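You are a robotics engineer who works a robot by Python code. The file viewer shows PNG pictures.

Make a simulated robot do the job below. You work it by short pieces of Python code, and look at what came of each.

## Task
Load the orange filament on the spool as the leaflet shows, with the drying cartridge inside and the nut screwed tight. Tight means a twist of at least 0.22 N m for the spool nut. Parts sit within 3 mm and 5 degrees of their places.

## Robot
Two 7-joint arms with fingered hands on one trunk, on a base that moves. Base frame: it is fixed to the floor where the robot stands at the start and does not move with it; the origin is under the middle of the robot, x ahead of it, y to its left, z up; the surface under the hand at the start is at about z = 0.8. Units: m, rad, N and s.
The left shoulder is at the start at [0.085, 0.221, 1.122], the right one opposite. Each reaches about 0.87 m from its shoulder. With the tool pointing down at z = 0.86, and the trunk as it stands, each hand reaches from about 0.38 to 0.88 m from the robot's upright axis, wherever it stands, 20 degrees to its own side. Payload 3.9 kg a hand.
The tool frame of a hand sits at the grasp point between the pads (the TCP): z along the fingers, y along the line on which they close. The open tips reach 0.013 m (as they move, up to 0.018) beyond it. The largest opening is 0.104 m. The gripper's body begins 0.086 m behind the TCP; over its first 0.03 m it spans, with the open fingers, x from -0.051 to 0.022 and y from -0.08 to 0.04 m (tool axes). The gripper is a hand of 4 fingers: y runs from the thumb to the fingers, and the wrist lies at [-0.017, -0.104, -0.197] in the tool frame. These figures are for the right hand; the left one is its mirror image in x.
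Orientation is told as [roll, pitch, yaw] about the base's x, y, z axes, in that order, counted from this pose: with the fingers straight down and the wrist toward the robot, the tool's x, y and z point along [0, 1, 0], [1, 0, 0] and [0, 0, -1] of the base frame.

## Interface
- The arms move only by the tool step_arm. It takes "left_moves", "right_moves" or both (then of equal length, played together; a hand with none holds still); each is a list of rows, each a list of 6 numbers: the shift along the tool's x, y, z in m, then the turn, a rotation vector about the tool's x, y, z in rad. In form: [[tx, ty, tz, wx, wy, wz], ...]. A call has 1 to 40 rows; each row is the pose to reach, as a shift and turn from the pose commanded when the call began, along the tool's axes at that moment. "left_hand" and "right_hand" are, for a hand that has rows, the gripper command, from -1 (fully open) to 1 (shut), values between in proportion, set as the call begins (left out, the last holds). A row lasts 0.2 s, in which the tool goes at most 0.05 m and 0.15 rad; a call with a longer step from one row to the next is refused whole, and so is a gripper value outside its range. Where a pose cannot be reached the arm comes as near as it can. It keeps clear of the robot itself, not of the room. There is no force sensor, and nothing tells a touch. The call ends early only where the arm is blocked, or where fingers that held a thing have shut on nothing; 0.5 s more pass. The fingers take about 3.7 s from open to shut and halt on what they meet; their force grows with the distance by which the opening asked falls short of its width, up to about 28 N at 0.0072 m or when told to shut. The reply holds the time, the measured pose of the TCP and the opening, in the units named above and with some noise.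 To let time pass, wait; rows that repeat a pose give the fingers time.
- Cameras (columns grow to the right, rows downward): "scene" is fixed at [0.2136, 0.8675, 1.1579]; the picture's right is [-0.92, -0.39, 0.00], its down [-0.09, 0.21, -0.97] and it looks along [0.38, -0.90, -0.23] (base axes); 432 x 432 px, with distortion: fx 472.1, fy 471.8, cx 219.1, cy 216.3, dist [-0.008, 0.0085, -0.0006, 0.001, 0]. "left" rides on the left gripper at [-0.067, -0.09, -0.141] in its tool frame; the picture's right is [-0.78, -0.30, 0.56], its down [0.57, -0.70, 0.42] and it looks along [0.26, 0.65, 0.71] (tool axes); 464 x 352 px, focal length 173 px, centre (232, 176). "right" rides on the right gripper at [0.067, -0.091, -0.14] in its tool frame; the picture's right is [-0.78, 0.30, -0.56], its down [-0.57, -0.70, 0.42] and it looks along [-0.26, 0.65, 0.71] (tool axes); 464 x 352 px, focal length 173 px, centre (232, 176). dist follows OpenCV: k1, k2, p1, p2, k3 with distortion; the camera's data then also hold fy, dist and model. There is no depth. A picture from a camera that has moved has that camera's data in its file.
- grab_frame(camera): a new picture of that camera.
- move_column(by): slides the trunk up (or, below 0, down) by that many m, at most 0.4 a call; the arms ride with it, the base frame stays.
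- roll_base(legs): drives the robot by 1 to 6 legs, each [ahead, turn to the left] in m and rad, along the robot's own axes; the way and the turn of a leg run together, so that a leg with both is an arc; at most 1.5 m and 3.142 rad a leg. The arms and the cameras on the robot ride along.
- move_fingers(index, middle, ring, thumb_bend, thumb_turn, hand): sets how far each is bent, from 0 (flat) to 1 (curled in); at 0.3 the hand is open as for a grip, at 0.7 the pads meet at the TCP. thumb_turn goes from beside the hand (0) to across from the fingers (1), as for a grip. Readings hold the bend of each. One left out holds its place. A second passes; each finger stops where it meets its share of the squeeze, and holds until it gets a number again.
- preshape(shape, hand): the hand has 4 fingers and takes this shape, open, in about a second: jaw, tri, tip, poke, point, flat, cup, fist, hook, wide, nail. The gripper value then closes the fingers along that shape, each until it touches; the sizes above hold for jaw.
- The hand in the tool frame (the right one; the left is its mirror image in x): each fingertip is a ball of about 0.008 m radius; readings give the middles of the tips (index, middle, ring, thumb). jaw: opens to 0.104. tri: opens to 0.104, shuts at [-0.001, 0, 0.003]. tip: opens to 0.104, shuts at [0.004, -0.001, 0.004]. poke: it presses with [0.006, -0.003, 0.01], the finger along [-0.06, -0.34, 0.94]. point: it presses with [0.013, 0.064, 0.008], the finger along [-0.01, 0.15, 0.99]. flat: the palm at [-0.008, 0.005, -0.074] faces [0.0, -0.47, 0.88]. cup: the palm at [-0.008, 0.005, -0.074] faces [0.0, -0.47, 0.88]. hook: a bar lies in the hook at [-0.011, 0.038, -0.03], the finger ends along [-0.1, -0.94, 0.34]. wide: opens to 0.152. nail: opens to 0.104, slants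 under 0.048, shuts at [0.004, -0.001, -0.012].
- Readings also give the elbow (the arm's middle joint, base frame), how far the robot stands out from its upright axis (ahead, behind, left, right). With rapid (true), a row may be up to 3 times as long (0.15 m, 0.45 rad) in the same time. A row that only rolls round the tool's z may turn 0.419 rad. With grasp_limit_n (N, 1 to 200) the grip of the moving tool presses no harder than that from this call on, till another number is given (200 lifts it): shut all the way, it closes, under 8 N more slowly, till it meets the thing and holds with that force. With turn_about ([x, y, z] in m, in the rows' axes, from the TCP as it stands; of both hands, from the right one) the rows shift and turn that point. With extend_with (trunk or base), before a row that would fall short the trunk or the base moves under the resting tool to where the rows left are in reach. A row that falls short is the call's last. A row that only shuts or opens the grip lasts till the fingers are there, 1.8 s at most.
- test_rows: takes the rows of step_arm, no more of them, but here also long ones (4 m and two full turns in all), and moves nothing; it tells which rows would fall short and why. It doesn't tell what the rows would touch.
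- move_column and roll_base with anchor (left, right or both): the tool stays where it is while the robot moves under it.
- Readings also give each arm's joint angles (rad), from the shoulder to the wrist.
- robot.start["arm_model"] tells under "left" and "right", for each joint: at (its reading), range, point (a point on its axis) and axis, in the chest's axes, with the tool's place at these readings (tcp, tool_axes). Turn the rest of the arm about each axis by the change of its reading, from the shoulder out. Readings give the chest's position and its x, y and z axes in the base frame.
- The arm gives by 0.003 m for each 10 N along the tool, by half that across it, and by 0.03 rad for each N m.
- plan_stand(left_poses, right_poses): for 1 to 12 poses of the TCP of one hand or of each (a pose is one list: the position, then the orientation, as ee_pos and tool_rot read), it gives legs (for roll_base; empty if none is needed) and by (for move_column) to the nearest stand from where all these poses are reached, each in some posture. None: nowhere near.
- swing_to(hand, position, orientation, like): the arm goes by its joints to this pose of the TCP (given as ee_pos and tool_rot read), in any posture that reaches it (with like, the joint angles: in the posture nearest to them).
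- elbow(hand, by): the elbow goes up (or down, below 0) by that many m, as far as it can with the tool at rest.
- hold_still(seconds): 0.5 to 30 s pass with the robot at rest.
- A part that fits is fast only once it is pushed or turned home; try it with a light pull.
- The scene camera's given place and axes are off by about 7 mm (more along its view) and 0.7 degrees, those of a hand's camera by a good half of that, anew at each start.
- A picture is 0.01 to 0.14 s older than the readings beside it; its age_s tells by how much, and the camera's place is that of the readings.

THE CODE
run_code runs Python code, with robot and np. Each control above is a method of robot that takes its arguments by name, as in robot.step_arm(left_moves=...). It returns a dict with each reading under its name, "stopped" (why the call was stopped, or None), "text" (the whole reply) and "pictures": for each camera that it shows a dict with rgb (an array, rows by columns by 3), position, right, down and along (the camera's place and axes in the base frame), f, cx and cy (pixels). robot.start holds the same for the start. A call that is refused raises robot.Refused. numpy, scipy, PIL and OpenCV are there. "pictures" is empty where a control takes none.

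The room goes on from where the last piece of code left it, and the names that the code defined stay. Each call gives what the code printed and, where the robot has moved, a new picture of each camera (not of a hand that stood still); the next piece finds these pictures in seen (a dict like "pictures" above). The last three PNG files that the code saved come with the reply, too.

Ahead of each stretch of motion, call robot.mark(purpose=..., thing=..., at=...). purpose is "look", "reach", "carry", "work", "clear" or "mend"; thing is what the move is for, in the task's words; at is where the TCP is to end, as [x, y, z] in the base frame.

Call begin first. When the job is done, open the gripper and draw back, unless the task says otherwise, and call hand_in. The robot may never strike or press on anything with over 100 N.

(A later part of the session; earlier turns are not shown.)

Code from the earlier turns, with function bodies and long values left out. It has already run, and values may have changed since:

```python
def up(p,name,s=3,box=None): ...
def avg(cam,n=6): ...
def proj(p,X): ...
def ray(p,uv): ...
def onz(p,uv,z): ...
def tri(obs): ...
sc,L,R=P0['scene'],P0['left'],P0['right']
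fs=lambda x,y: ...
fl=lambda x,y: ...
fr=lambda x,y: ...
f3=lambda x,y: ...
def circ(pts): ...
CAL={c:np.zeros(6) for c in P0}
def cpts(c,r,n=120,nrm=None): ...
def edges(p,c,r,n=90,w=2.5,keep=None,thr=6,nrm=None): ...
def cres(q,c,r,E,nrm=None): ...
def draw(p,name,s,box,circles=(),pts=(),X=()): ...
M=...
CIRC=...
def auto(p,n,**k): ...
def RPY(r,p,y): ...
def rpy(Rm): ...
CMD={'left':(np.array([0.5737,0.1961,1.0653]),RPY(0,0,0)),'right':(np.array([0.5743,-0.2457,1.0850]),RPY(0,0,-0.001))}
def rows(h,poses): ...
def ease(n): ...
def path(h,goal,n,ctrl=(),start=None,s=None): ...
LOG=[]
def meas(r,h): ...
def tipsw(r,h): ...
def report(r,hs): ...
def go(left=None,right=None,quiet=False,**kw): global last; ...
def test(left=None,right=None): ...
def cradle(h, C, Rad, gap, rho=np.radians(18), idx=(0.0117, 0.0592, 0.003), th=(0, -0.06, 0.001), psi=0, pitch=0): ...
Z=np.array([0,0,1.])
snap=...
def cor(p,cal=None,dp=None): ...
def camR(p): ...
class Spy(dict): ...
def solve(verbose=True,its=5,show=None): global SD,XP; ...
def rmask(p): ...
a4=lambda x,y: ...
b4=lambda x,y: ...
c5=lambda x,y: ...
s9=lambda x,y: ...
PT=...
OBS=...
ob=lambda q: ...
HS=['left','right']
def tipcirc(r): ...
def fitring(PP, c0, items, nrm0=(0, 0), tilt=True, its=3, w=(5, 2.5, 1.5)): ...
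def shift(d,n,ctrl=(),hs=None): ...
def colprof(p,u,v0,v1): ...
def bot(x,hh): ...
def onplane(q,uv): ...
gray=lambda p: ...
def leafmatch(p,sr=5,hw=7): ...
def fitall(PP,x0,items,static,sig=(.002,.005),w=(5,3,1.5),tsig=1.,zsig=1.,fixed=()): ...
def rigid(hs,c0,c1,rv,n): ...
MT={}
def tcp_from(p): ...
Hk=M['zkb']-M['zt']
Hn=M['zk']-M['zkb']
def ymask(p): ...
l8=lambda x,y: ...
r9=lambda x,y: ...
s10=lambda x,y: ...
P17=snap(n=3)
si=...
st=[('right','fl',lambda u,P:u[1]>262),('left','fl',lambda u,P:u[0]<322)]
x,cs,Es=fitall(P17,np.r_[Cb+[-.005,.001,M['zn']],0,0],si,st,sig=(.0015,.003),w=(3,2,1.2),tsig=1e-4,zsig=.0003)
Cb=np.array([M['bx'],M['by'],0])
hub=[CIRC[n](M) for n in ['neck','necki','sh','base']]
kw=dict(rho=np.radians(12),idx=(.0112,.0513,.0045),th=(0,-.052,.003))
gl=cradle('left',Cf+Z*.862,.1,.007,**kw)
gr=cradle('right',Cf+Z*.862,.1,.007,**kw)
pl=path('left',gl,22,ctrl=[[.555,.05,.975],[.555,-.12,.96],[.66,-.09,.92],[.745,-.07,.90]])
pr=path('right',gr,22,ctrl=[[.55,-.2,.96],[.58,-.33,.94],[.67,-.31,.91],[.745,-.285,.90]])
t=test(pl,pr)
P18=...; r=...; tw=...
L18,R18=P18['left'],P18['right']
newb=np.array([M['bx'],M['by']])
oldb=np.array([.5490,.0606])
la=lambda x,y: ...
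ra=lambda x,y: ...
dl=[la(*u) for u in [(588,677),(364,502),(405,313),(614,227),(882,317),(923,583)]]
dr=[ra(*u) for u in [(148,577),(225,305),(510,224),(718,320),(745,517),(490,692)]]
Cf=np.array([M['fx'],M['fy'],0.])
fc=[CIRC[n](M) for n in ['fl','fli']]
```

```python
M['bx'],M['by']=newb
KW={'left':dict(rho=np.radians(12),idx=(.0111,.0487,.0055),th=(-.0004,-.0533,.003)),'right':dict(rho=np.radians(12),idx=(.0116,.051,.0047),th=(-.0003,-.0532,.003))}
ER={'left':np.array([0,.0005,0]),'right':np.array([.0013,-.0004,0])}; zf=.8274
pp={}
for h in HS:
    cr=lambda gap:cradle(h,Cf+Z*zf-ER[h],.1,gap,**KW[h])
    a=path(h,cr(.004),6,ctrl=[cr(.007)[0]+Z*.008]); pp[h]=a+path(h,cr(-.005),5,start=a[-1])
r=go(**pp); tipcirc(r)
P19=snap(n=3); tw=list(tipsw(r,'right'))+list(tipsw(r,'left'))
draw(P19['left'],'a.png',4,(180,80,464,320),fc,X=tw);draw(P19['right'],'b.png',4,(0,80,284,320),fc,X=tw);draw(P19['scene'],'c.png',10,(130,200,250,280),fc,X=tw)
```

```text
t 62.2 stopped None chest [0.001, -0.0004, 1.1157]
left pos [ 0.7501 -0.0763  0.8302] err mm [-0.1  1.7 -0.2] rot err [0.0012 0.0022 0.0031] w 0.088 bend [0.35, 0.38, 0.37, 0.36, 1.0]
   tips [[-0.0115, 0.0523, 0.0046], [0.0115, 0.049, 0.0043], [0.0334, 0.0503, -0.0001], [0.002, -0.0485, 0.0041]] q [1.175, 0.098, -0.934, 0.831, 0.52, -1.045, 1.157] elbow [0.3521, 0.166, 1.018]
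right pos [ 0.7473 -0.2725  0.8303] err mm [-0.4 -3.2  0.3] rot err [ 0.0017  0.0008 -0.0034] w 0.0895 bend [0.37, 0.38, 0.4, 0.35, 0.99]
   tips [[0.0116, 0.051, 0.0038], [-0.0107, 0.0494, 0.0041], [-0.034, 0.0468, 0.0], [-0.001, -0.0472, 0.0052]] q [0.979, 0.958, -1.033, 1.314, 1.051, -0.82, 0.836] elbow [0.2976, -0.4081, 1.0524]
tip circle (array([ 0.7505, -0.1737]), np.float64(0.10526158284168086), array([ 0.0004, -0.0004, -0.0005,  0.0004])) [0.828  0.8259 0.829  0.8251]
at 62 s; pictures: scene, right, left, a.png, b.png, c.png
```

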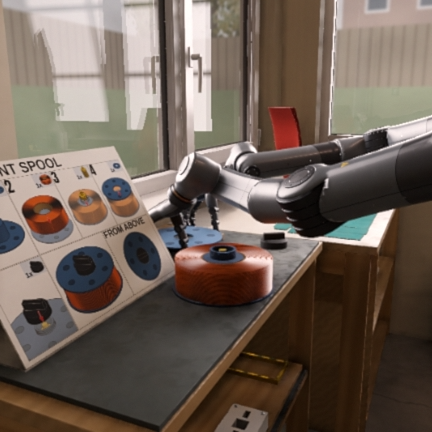

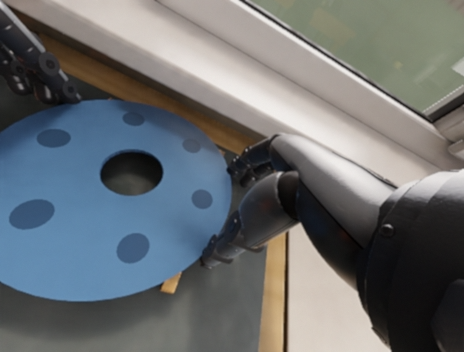

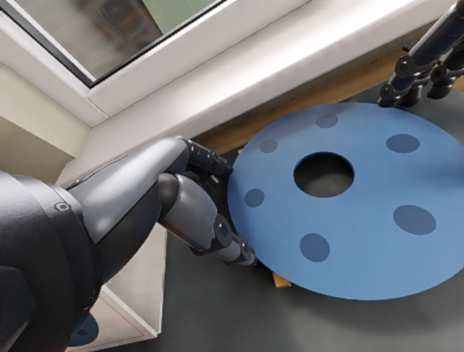

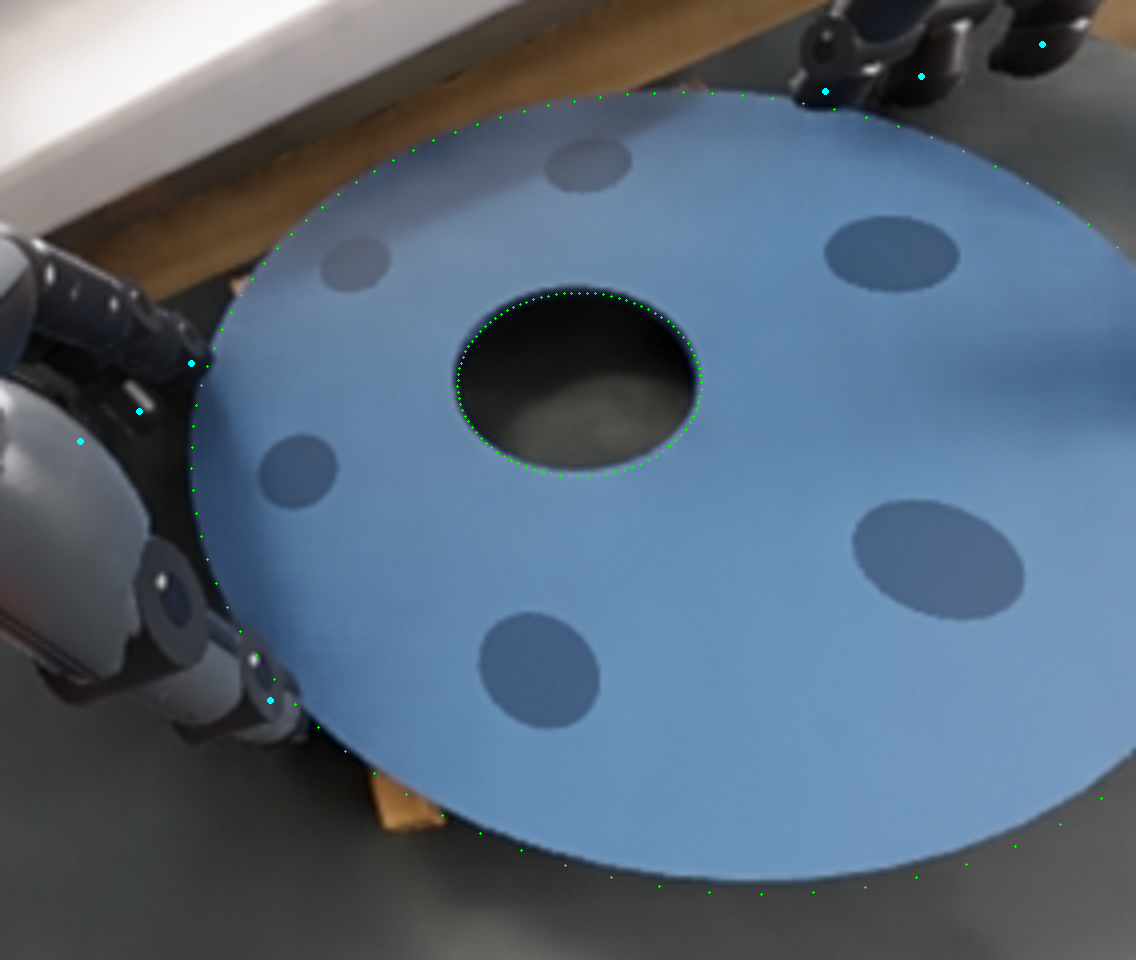

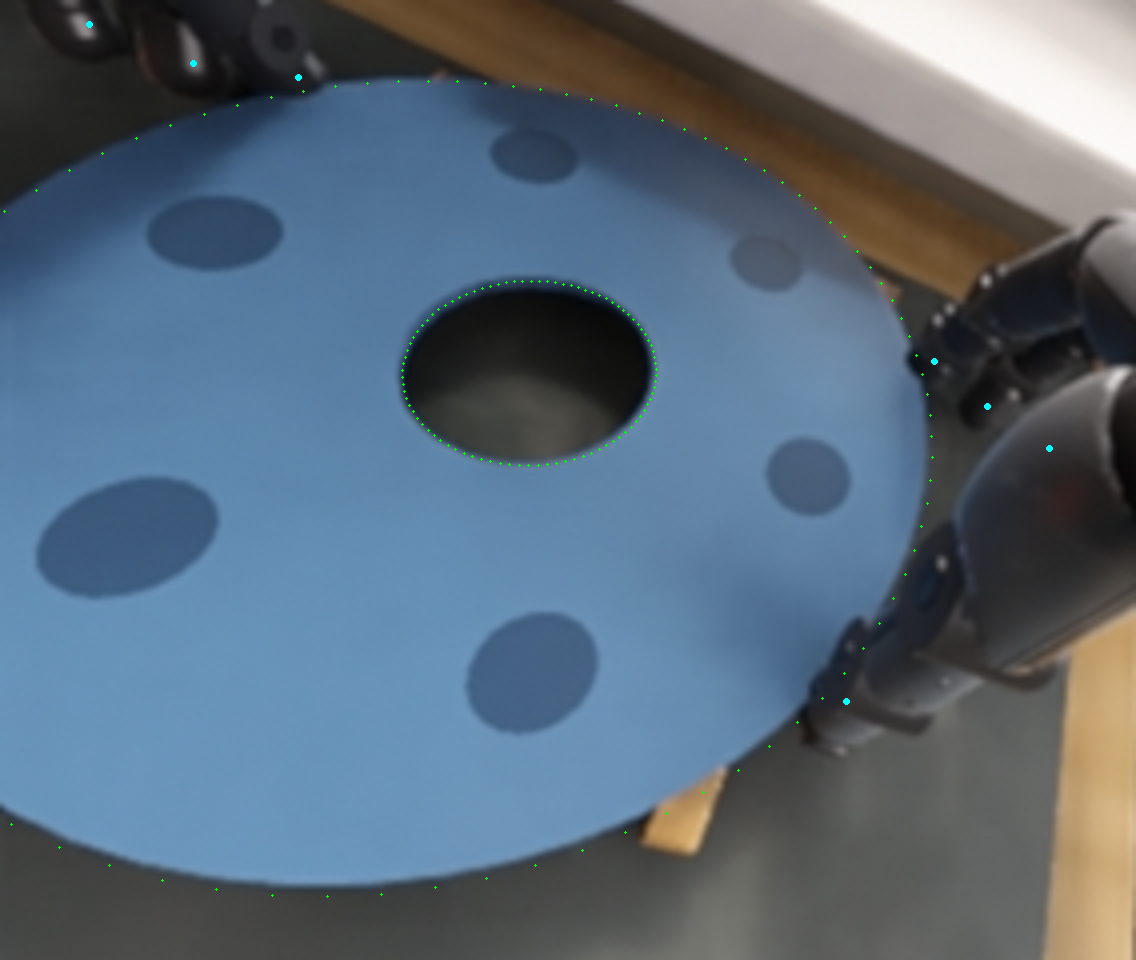

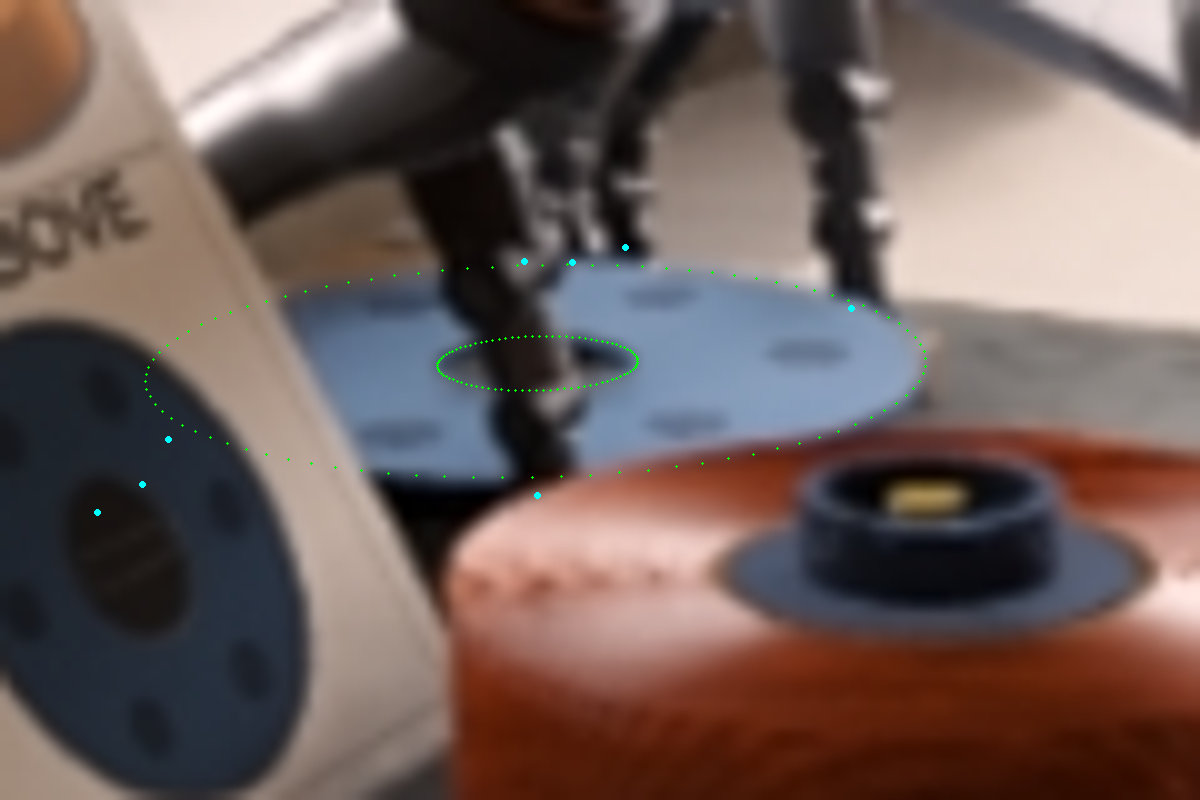

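```python
robot.mark(purpose='carry',thing='spool top flange',at=[float(v) for v in CMD['right'][0]+Cb-Cf+Z*.045])
r=go(**shift(Z*.014,4)); tipcirc(r)
P20=snap(n=2)
fi=[('left',0,M['rf'],lambda u,P:u[0]>262),('right',0,M['rf'],lambda u,P:u[0]<198),('left',0,M['rfi'],lambda u,P:u[1]>176),('right',0,M['rfi'],lambda u,P:u[1]>176)]
x,cs,Es=fitring(P19,Cf+Z*(M['zf']),fi)
x,cs,Es=fitring(P20,x[:3]+Z*.013,fi)
draw(P20['left'],'a.png',3,(180,80,464,320),cs,Es['left']);draw(P20['right'],'b.png',3,(0,80,284,320),cs,Es['right']);draw(P20['scene'],'c.png',8,(130,200,250,280),cs)
```

```text
t 63.5 stopped None chest [0.0013, -0.0004, 1.1157]
left pos [ 0.7486 -0.0761  0.844 ] err mm [-1.6  1.9 -0.4] rot err [-0.0008  0.0019  0.0031] w 0.0878 bend [0.35, 0.37, 0.4, 0.38, 1.0]
   tips [[-0.0123, 0.0493, 0.0046], [0.0111, 0.0493, 0.0032], [0.0343, 0.047, -0.0003], [0.0021, -0.0516, 0.0033]] q [1.18, 0.112, -0.918, 0.864, 0.522, -1.077, 1.154] elbow [0.3549, 0.1693, 1.0185]
right pos [ 0.7478 -0.27    0.842 ] err mm [ 0.1 -0.7 -2. ] rot err [0.0017 0.0008 0.0006] w 0.0899 bend [0.36, 0.37, 0.4, 0.33, 0.99]
   tips [[0.0119, 0.0506, 0.0041], [-0.0107, 0.0494, 0.0041], [-0.0339, 0.0465, 0.0004], [-0.0029, -0.0518, 0.0038]] q [0.993, 0.97, -1.021, 1.332, 1.063, -0.845, 0.829] elbow [0.2978, -0.4086, 1.0609]
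tip circle (array([ 0.7457, -0.1736]), np.float64(0.10482679770969765), array([ 0.0002, -0.0002, -0.0002,  0.0002])) [0.842  0.8404 0.8404 0.8377]
fit [ 0.75   -0.1736  0.8293 -0.0015 -0.0006] med res 0.24071264176862356 [46, 44, 42, 25]
fit [ 0.7465 -0.1746  0.8435  0.0136  0.035 ] med res 0.183802140630569 [32, 38, 44, 11]
at 63 s; pictures: scene, right, left, a.png, b.png, c.png
```

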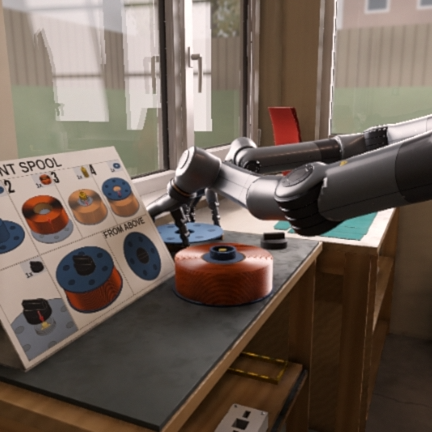

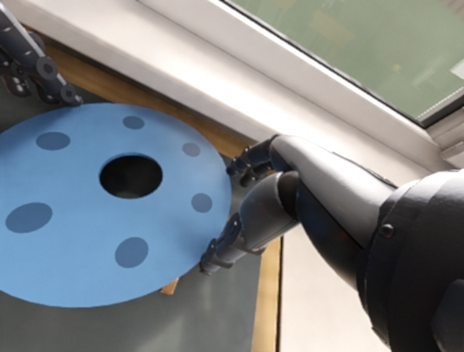

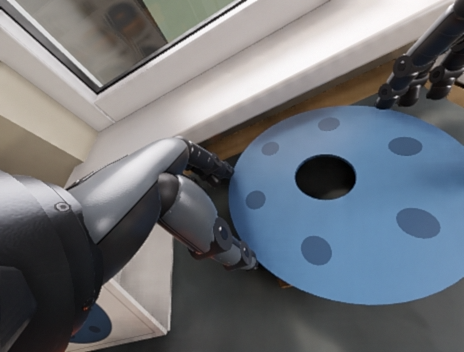

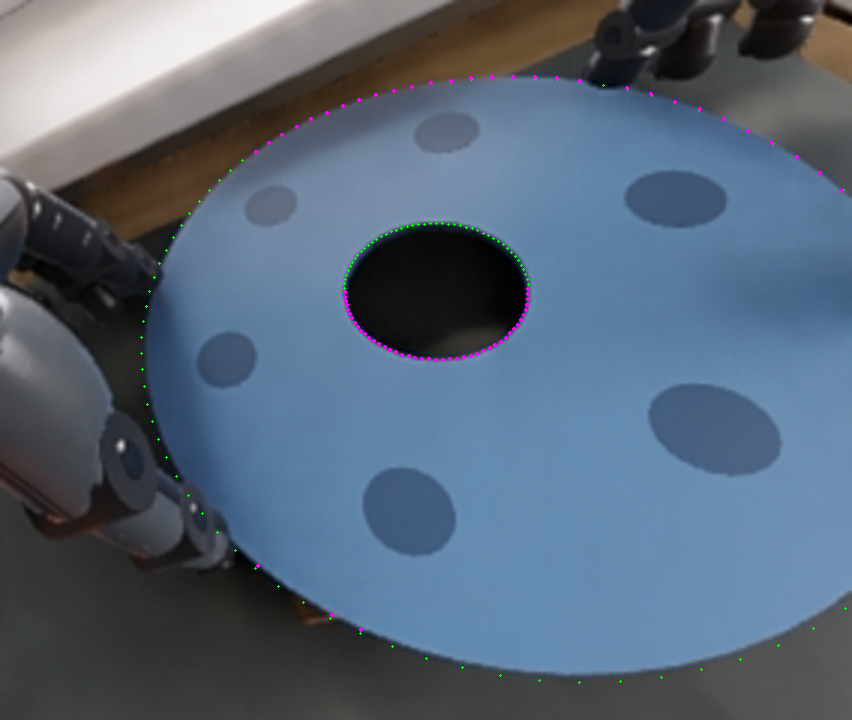

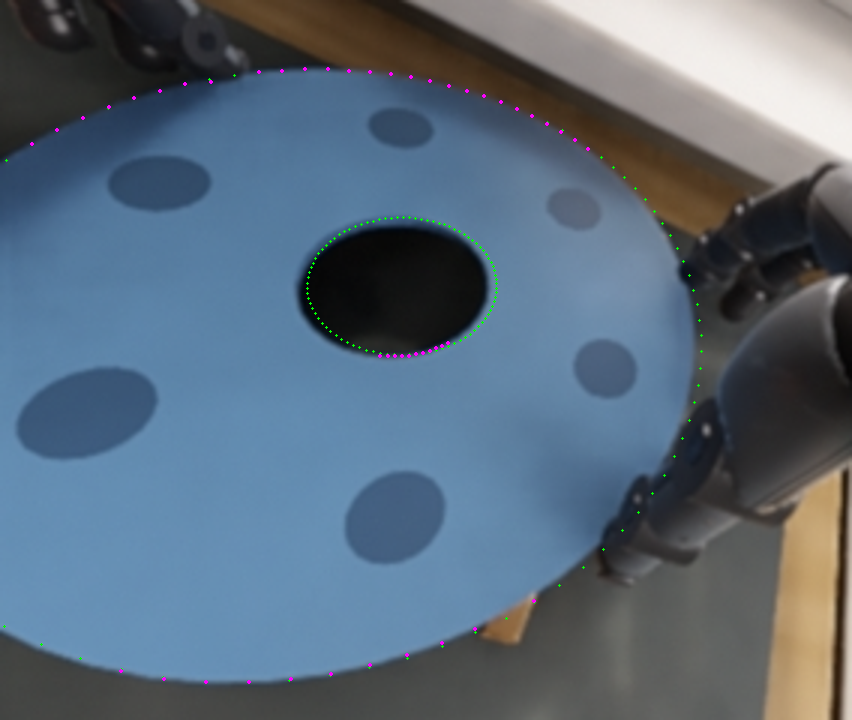

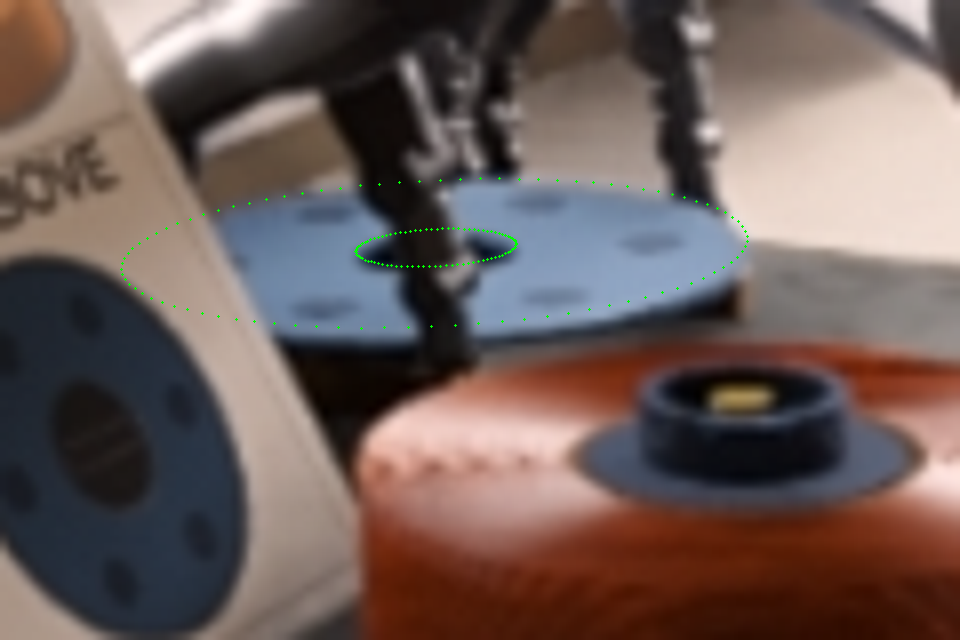

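```python
d=np.array([Cb[0]-.7462,Cb[1]+.174,.057]); ct=[(0,0,.06),(-.17,-.03,.085),(-.215,.04,.08),(d[0],.2,.075)]
pp={}
for h in HS:
    p,Q=CMD[h]; p=p+[0,.0017*(1 if h=='right' else -1),0]
    a=path(h,(p+Z*.002,Q),2); pp[h]=a+path(h,(p+d,Q),26,ctrl=[p+np.array(c) for c in ct],start=a[-1])
print([np.round(p,3).tolist() for p,_ in pp['left'][10:22]])
r=go(**pp); tipcirc(r)
P21=snap(n=2)
fi=[('left',0,M['rf'],lambda u,P:u[0]>262),('right',0,M['rf'],lambda u,P:u[0]<198),('scene',0,M['rf'],lambda u,P:u[0]>235 and P[1]<.06)]
x,cs,Es=fitall(P21,np.r_[Cb+Z*.8995,0,.02],fi,[])
draw(P21['left'],'a.png',4,(180,80,464,320),cs+hub[:2],Es['left']);draw(P21['right'],'b.png',4,(0,80,284,320),cs+hub[:2],Es['right']);draw(P21['scene'],'c.png',8,(150,200,300,320),cs+hub[:2],Es['scene'])
```

```text
[[0.673, -0.079, 0.903], [0.651, -0.074, 0.909], [0.629, -0.066, 0.913], [0.609, -0.054, 0.917], [0.592, -0.038, 0.919], [0.577, -0.019, 0.92], [0.565, 0.003, 0.92], [0.557, 0.027, 0.919], [0.551, 0.051, 0.918], [0.548, 0.074, 0.916], [0.546, 0.096, 0.914], [0.546, 0.114, 0.911]]
t 69.6 stopped None chest [0.0013, -0.0002, 1.1154]
left pos [0.5448 0.1557 0.9012] err mm [-1.4 -0.1 -0.2] rot err [-0.0008  0.0019  0.0031] w 0.0902 bend [0.36, 0.36, 0.36, 0.37, 0.98]
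   tips [[-0.0118, 0.0481, 0.0061], [0.0109, 0.0524, 0.0039], [0.0343, 0.0514, 0.0001], [0.0, -0.0527, 0.0037]] q [0.412, 0.857, -0.483, 2.258, 0.571, -1.491, 1.124] elbow [0.2023, 0.4228, 0.9483]
right pos [ 0.5433 -0.0331  0.9012] err mm [-0.4 -1.   0.2] rot err [0.0037 0.0006 0.0006] w 0.0906 bend [0.36, 0.36, 0.36, 0.34, 0.99]
   tips [[0.0119, 0.0506, 0.0041], [-0.0106, 0.0519, 0.0039], [-0.034, 0.0517, -0.0002], [-0.0002, -0.0528, 0.0023]] q [0.986, 0.932, -1.105, 2.201, 0.642, -1.403, 1.637] elbow [0.3012, -0.4026, 1.0471]
tip circle (array([0.5429, 0.0606]), np.float64(0.1016195703003077), array([ 0.0002, -0.0002, -0.0002,  0.0002])) [0.8976 0.8977 0.8997 0.899 ]
fit [0.5449 0.0612 0.8989 0.032  0.0502] sd [0.0006 0.0006 0.0004 0.0047 0.0057] cost 30.8 [8, 16, 16] {'left': 15, 'right': 7}
 dp left [ 0.0001  0.0002 -0.0023] [ 0.0013 -0.0053  0.0021]
 dp right [-0.0004 -0.0009 -0.0001] [ 0.0012 -0.0014  0.0009]
at 70 s; pictures: scene, right, left, a.png, b.png, c.png
```

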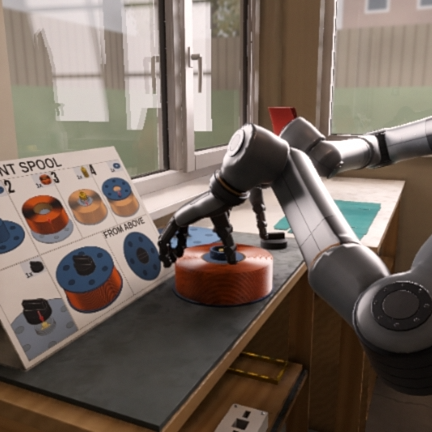

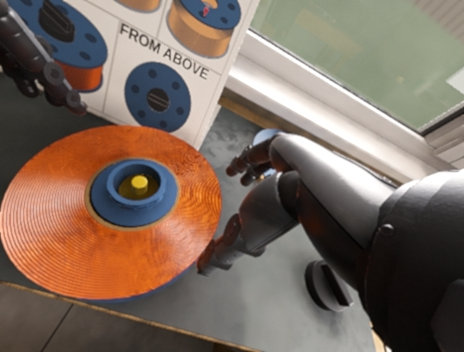

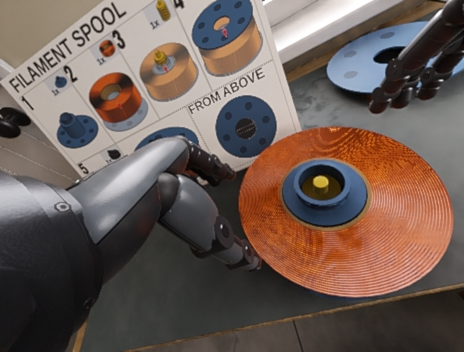

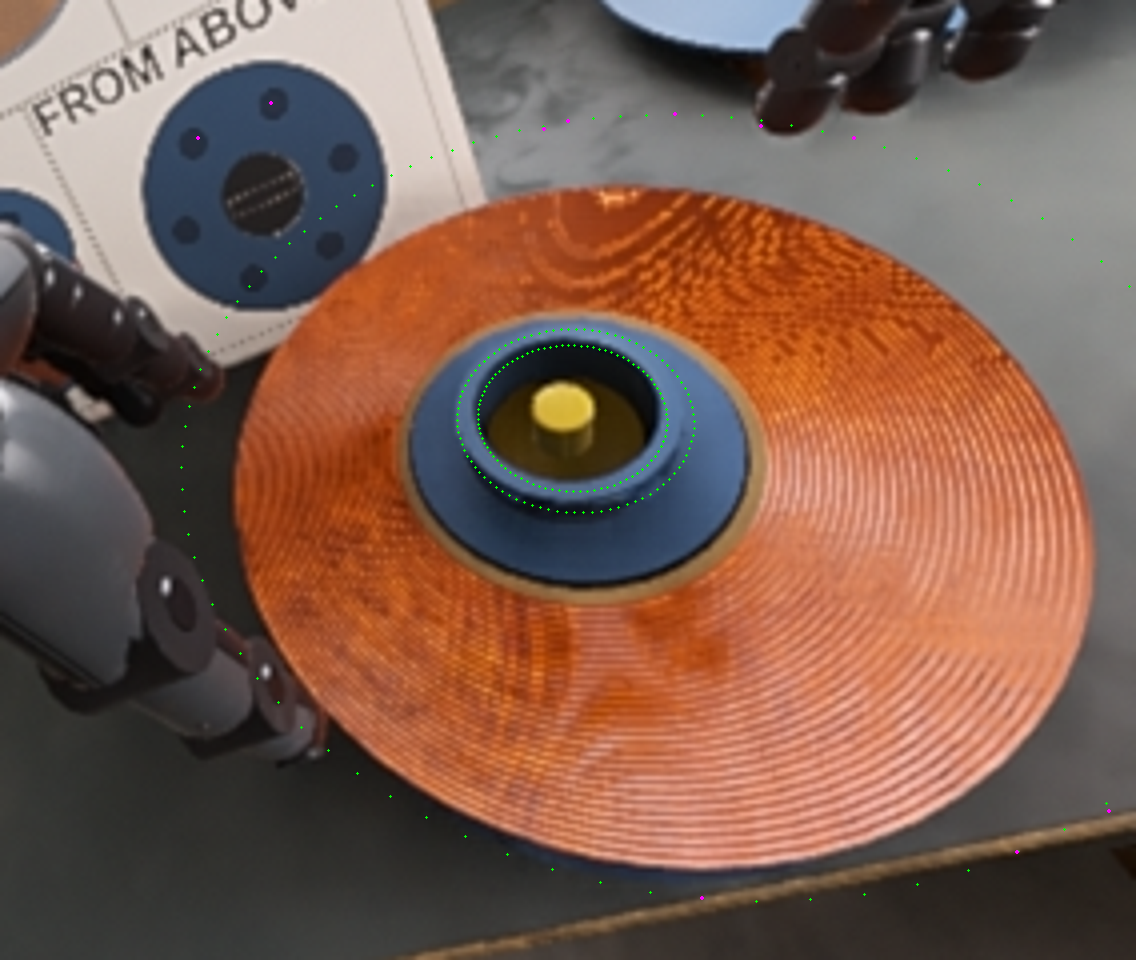

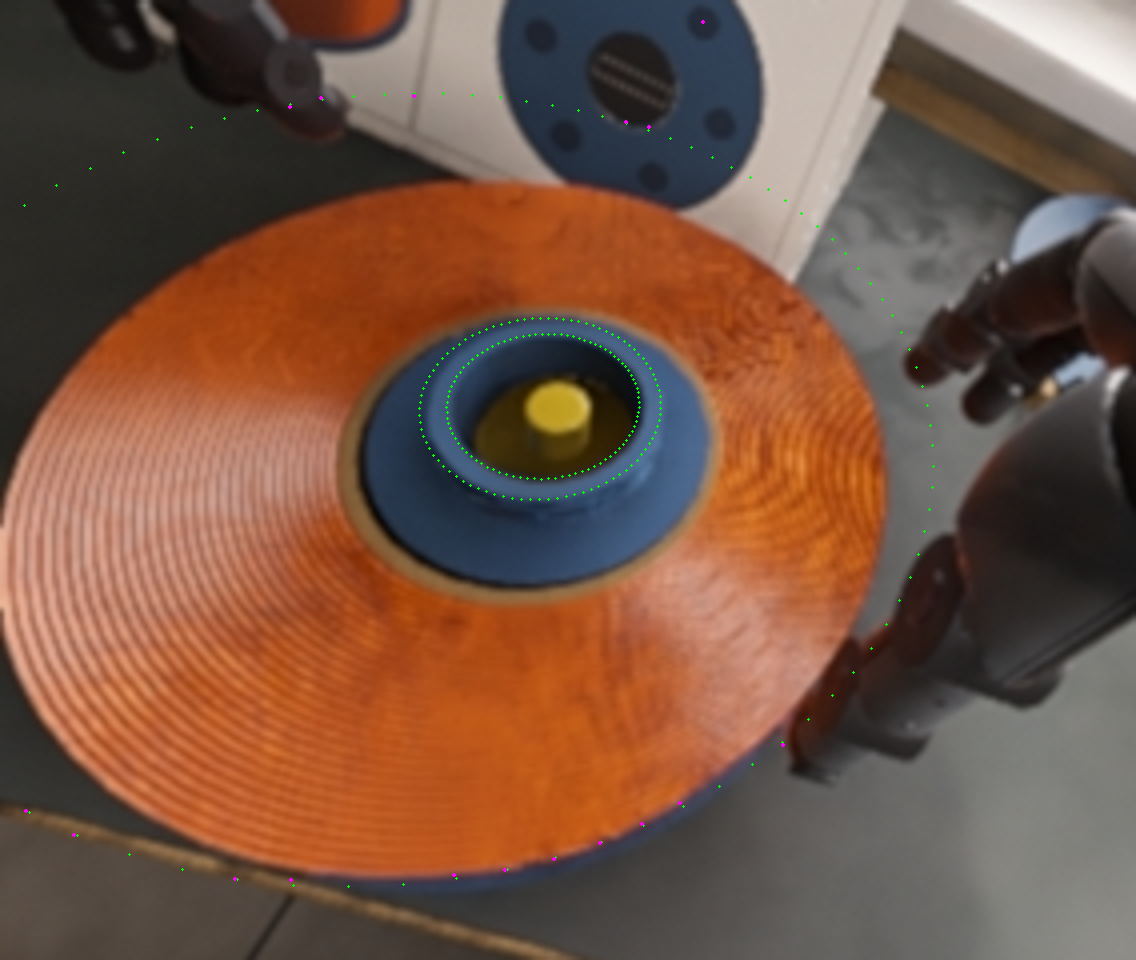

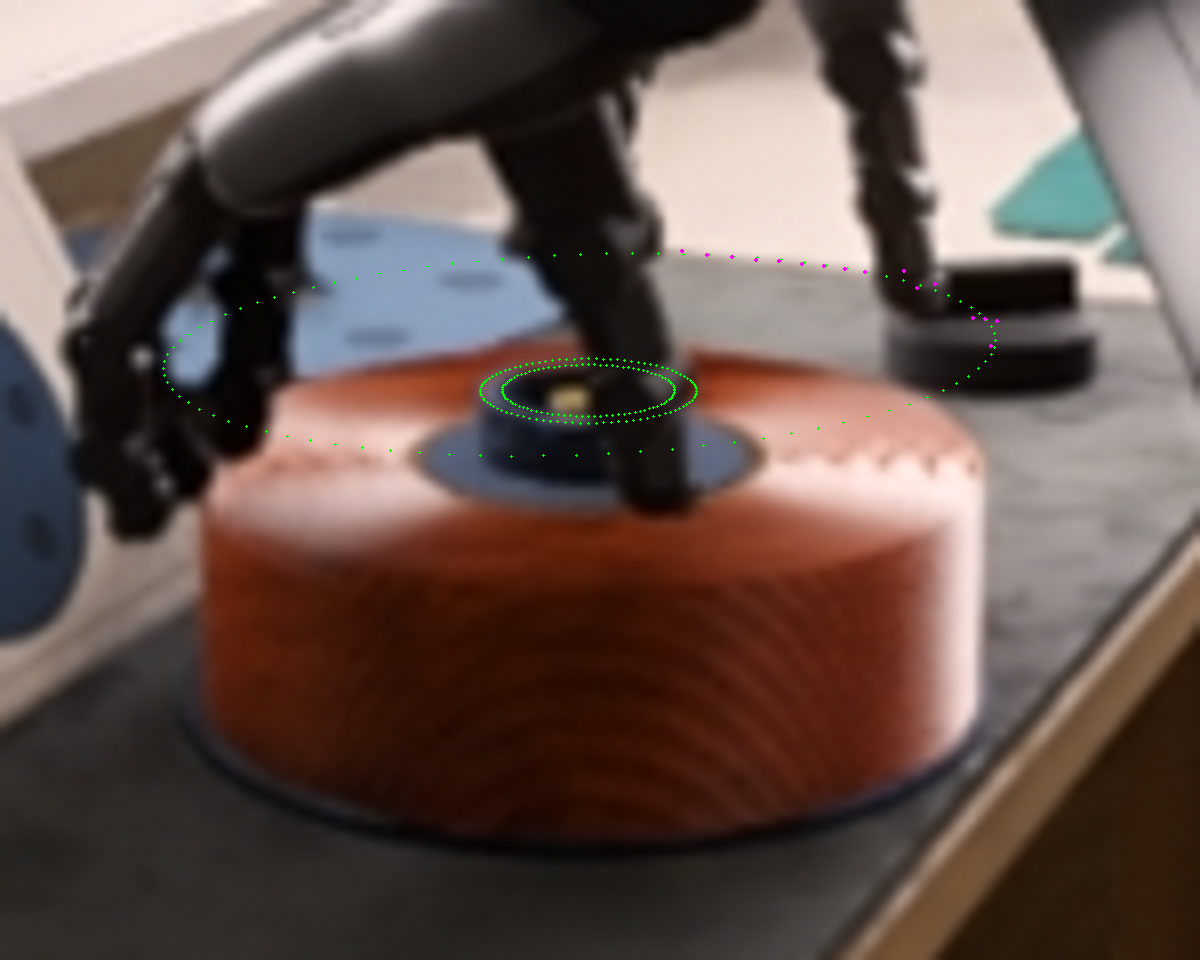

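```python
P21=snap()
draw(P21['left'],'a.png',8,(315,10,464,115),fc);draw(P21['right'],'b.png',10,(230,115,310,195),fc);draw(P21['scene'],'c.png',12,(145,215,245,260),fc)
print([tipsw(LOG[-2][1],h)[[0,3]] for h in HS])
```

```text
[array([[ 0.7991, -0.0832,  0.842 ],
       [ 0.6972, -0.0808,  0.8404]]), array([[ 0.7995, -0.2633,  0.8404],
       [ 0.6961, -0.2661,  0.8377]])]
at 70 s; pictures: a.png, b.png, c.png
```

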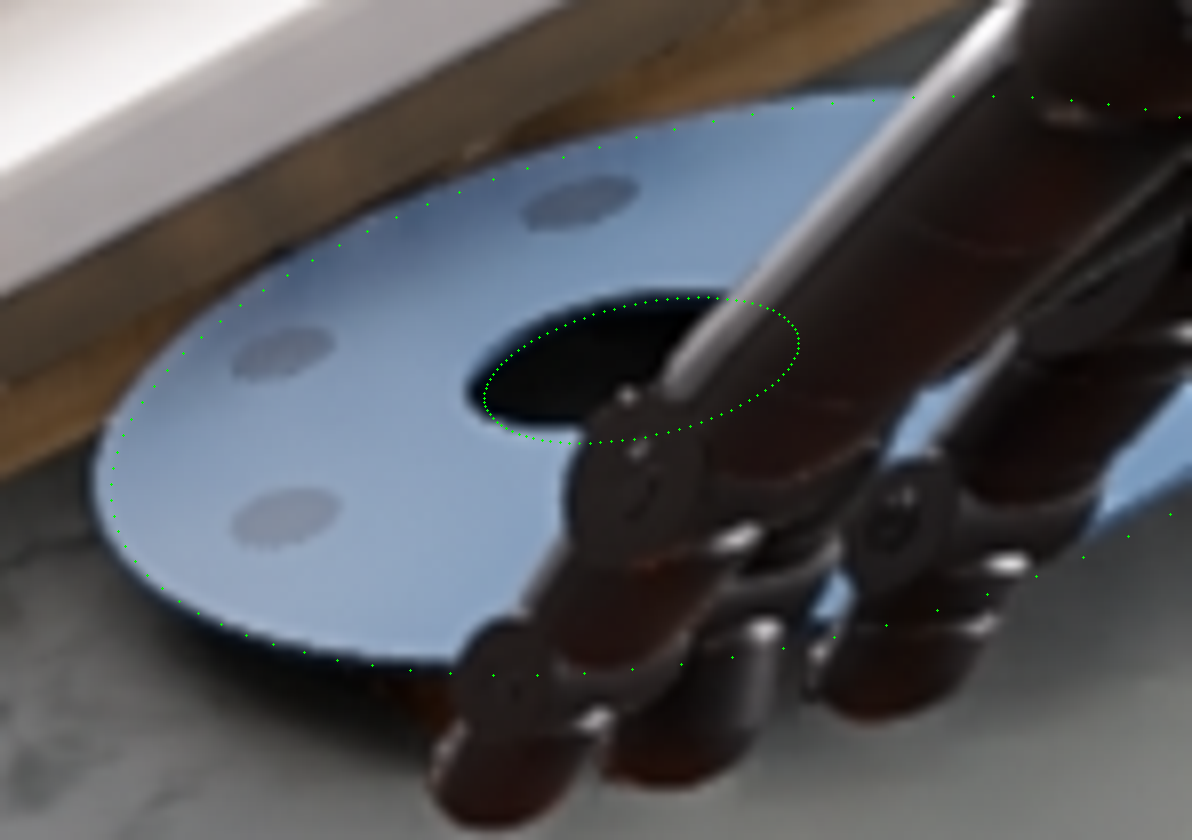

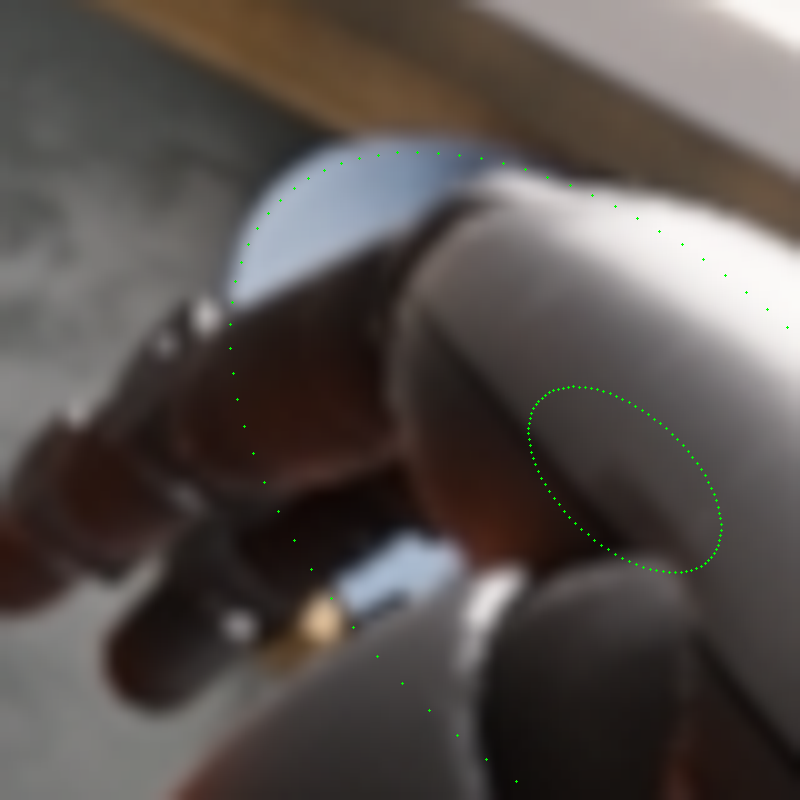

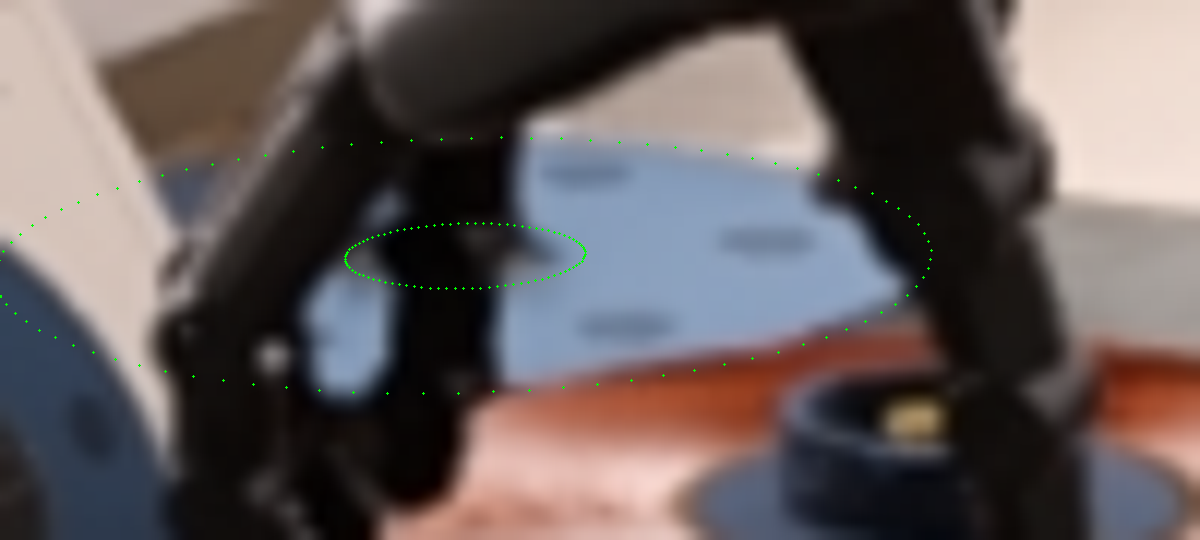

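```python
robot.mark(purpose='mend',thing='spool top flange',at=[.755,-.27,.82])
for h in HS:
    r=robot.move_fingers(index=.33,middle=.95,ring=.95,thumb_bend=.45,hand=h)
report(r,HS); r22=r
P22=snap(); tw=list(tipsw(r,'right'))+list(tipsw(r,'left'))
def bright(p,g=.55):
    q=dict(p); q['rgb']=(255*(p['rgb']/255.)**g).astype(np.uint8); return q
draw(bright(P22['left']),'a.png',4,(150,0,464,290),X=tw);draw(bright(P22['right']),'b.png',4,(0,0,314,290),X=tw);draw(bright(P22['scene']),'c.png',10,(150,175,290,275),X=tw)
```

```text
t 72.2 stopped None chest [0.0012, -0.0003, 1.1154]
left pos [0.5447 0.1556 0.9013] err mm [-1.5 -0.2 -0.1] rot err [-0.0008  0.0019  0.0031] w 0.0808 bend [0.34, 0.91, 0.89, 0.44, 0.98]
   tips [[-0.0121, 0.0531, 0.0055], [0.0114, -0.0159, -0.0401], [0.0281, -0.0193, -0.0397], [-0.001, -0.0424, 0.0033]] q [0.412, 0.857, -0.483, 2.258, 0.571, -1.491, 1.124] elbow [0.2023, 0.4228, 0.9483]
right pos [ 0.5434 -0.0332  0.9011] err mm [-0.3 -1.1  0.1] rot err [0.0037 0.0006 0.0006] w 0.0804 bend [0.33, 0.75, 0.74, 0.48, 0.98]
   tips [[0.0118, 0.0536, 0.0037], [-0.0111, 0.0036, -0.008], [-0.0297, 0.0021, -0.0095], [0.0012, -0.0406, 0.0027]] q [0.986, 0.932, -1.105, 2.199, 0.642, -1.403, 1.637] elbow [0.3012, -0.4026, 1.0471]
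at 72 s; pictures: scene, right, left, a.png, b.png, c.png
```

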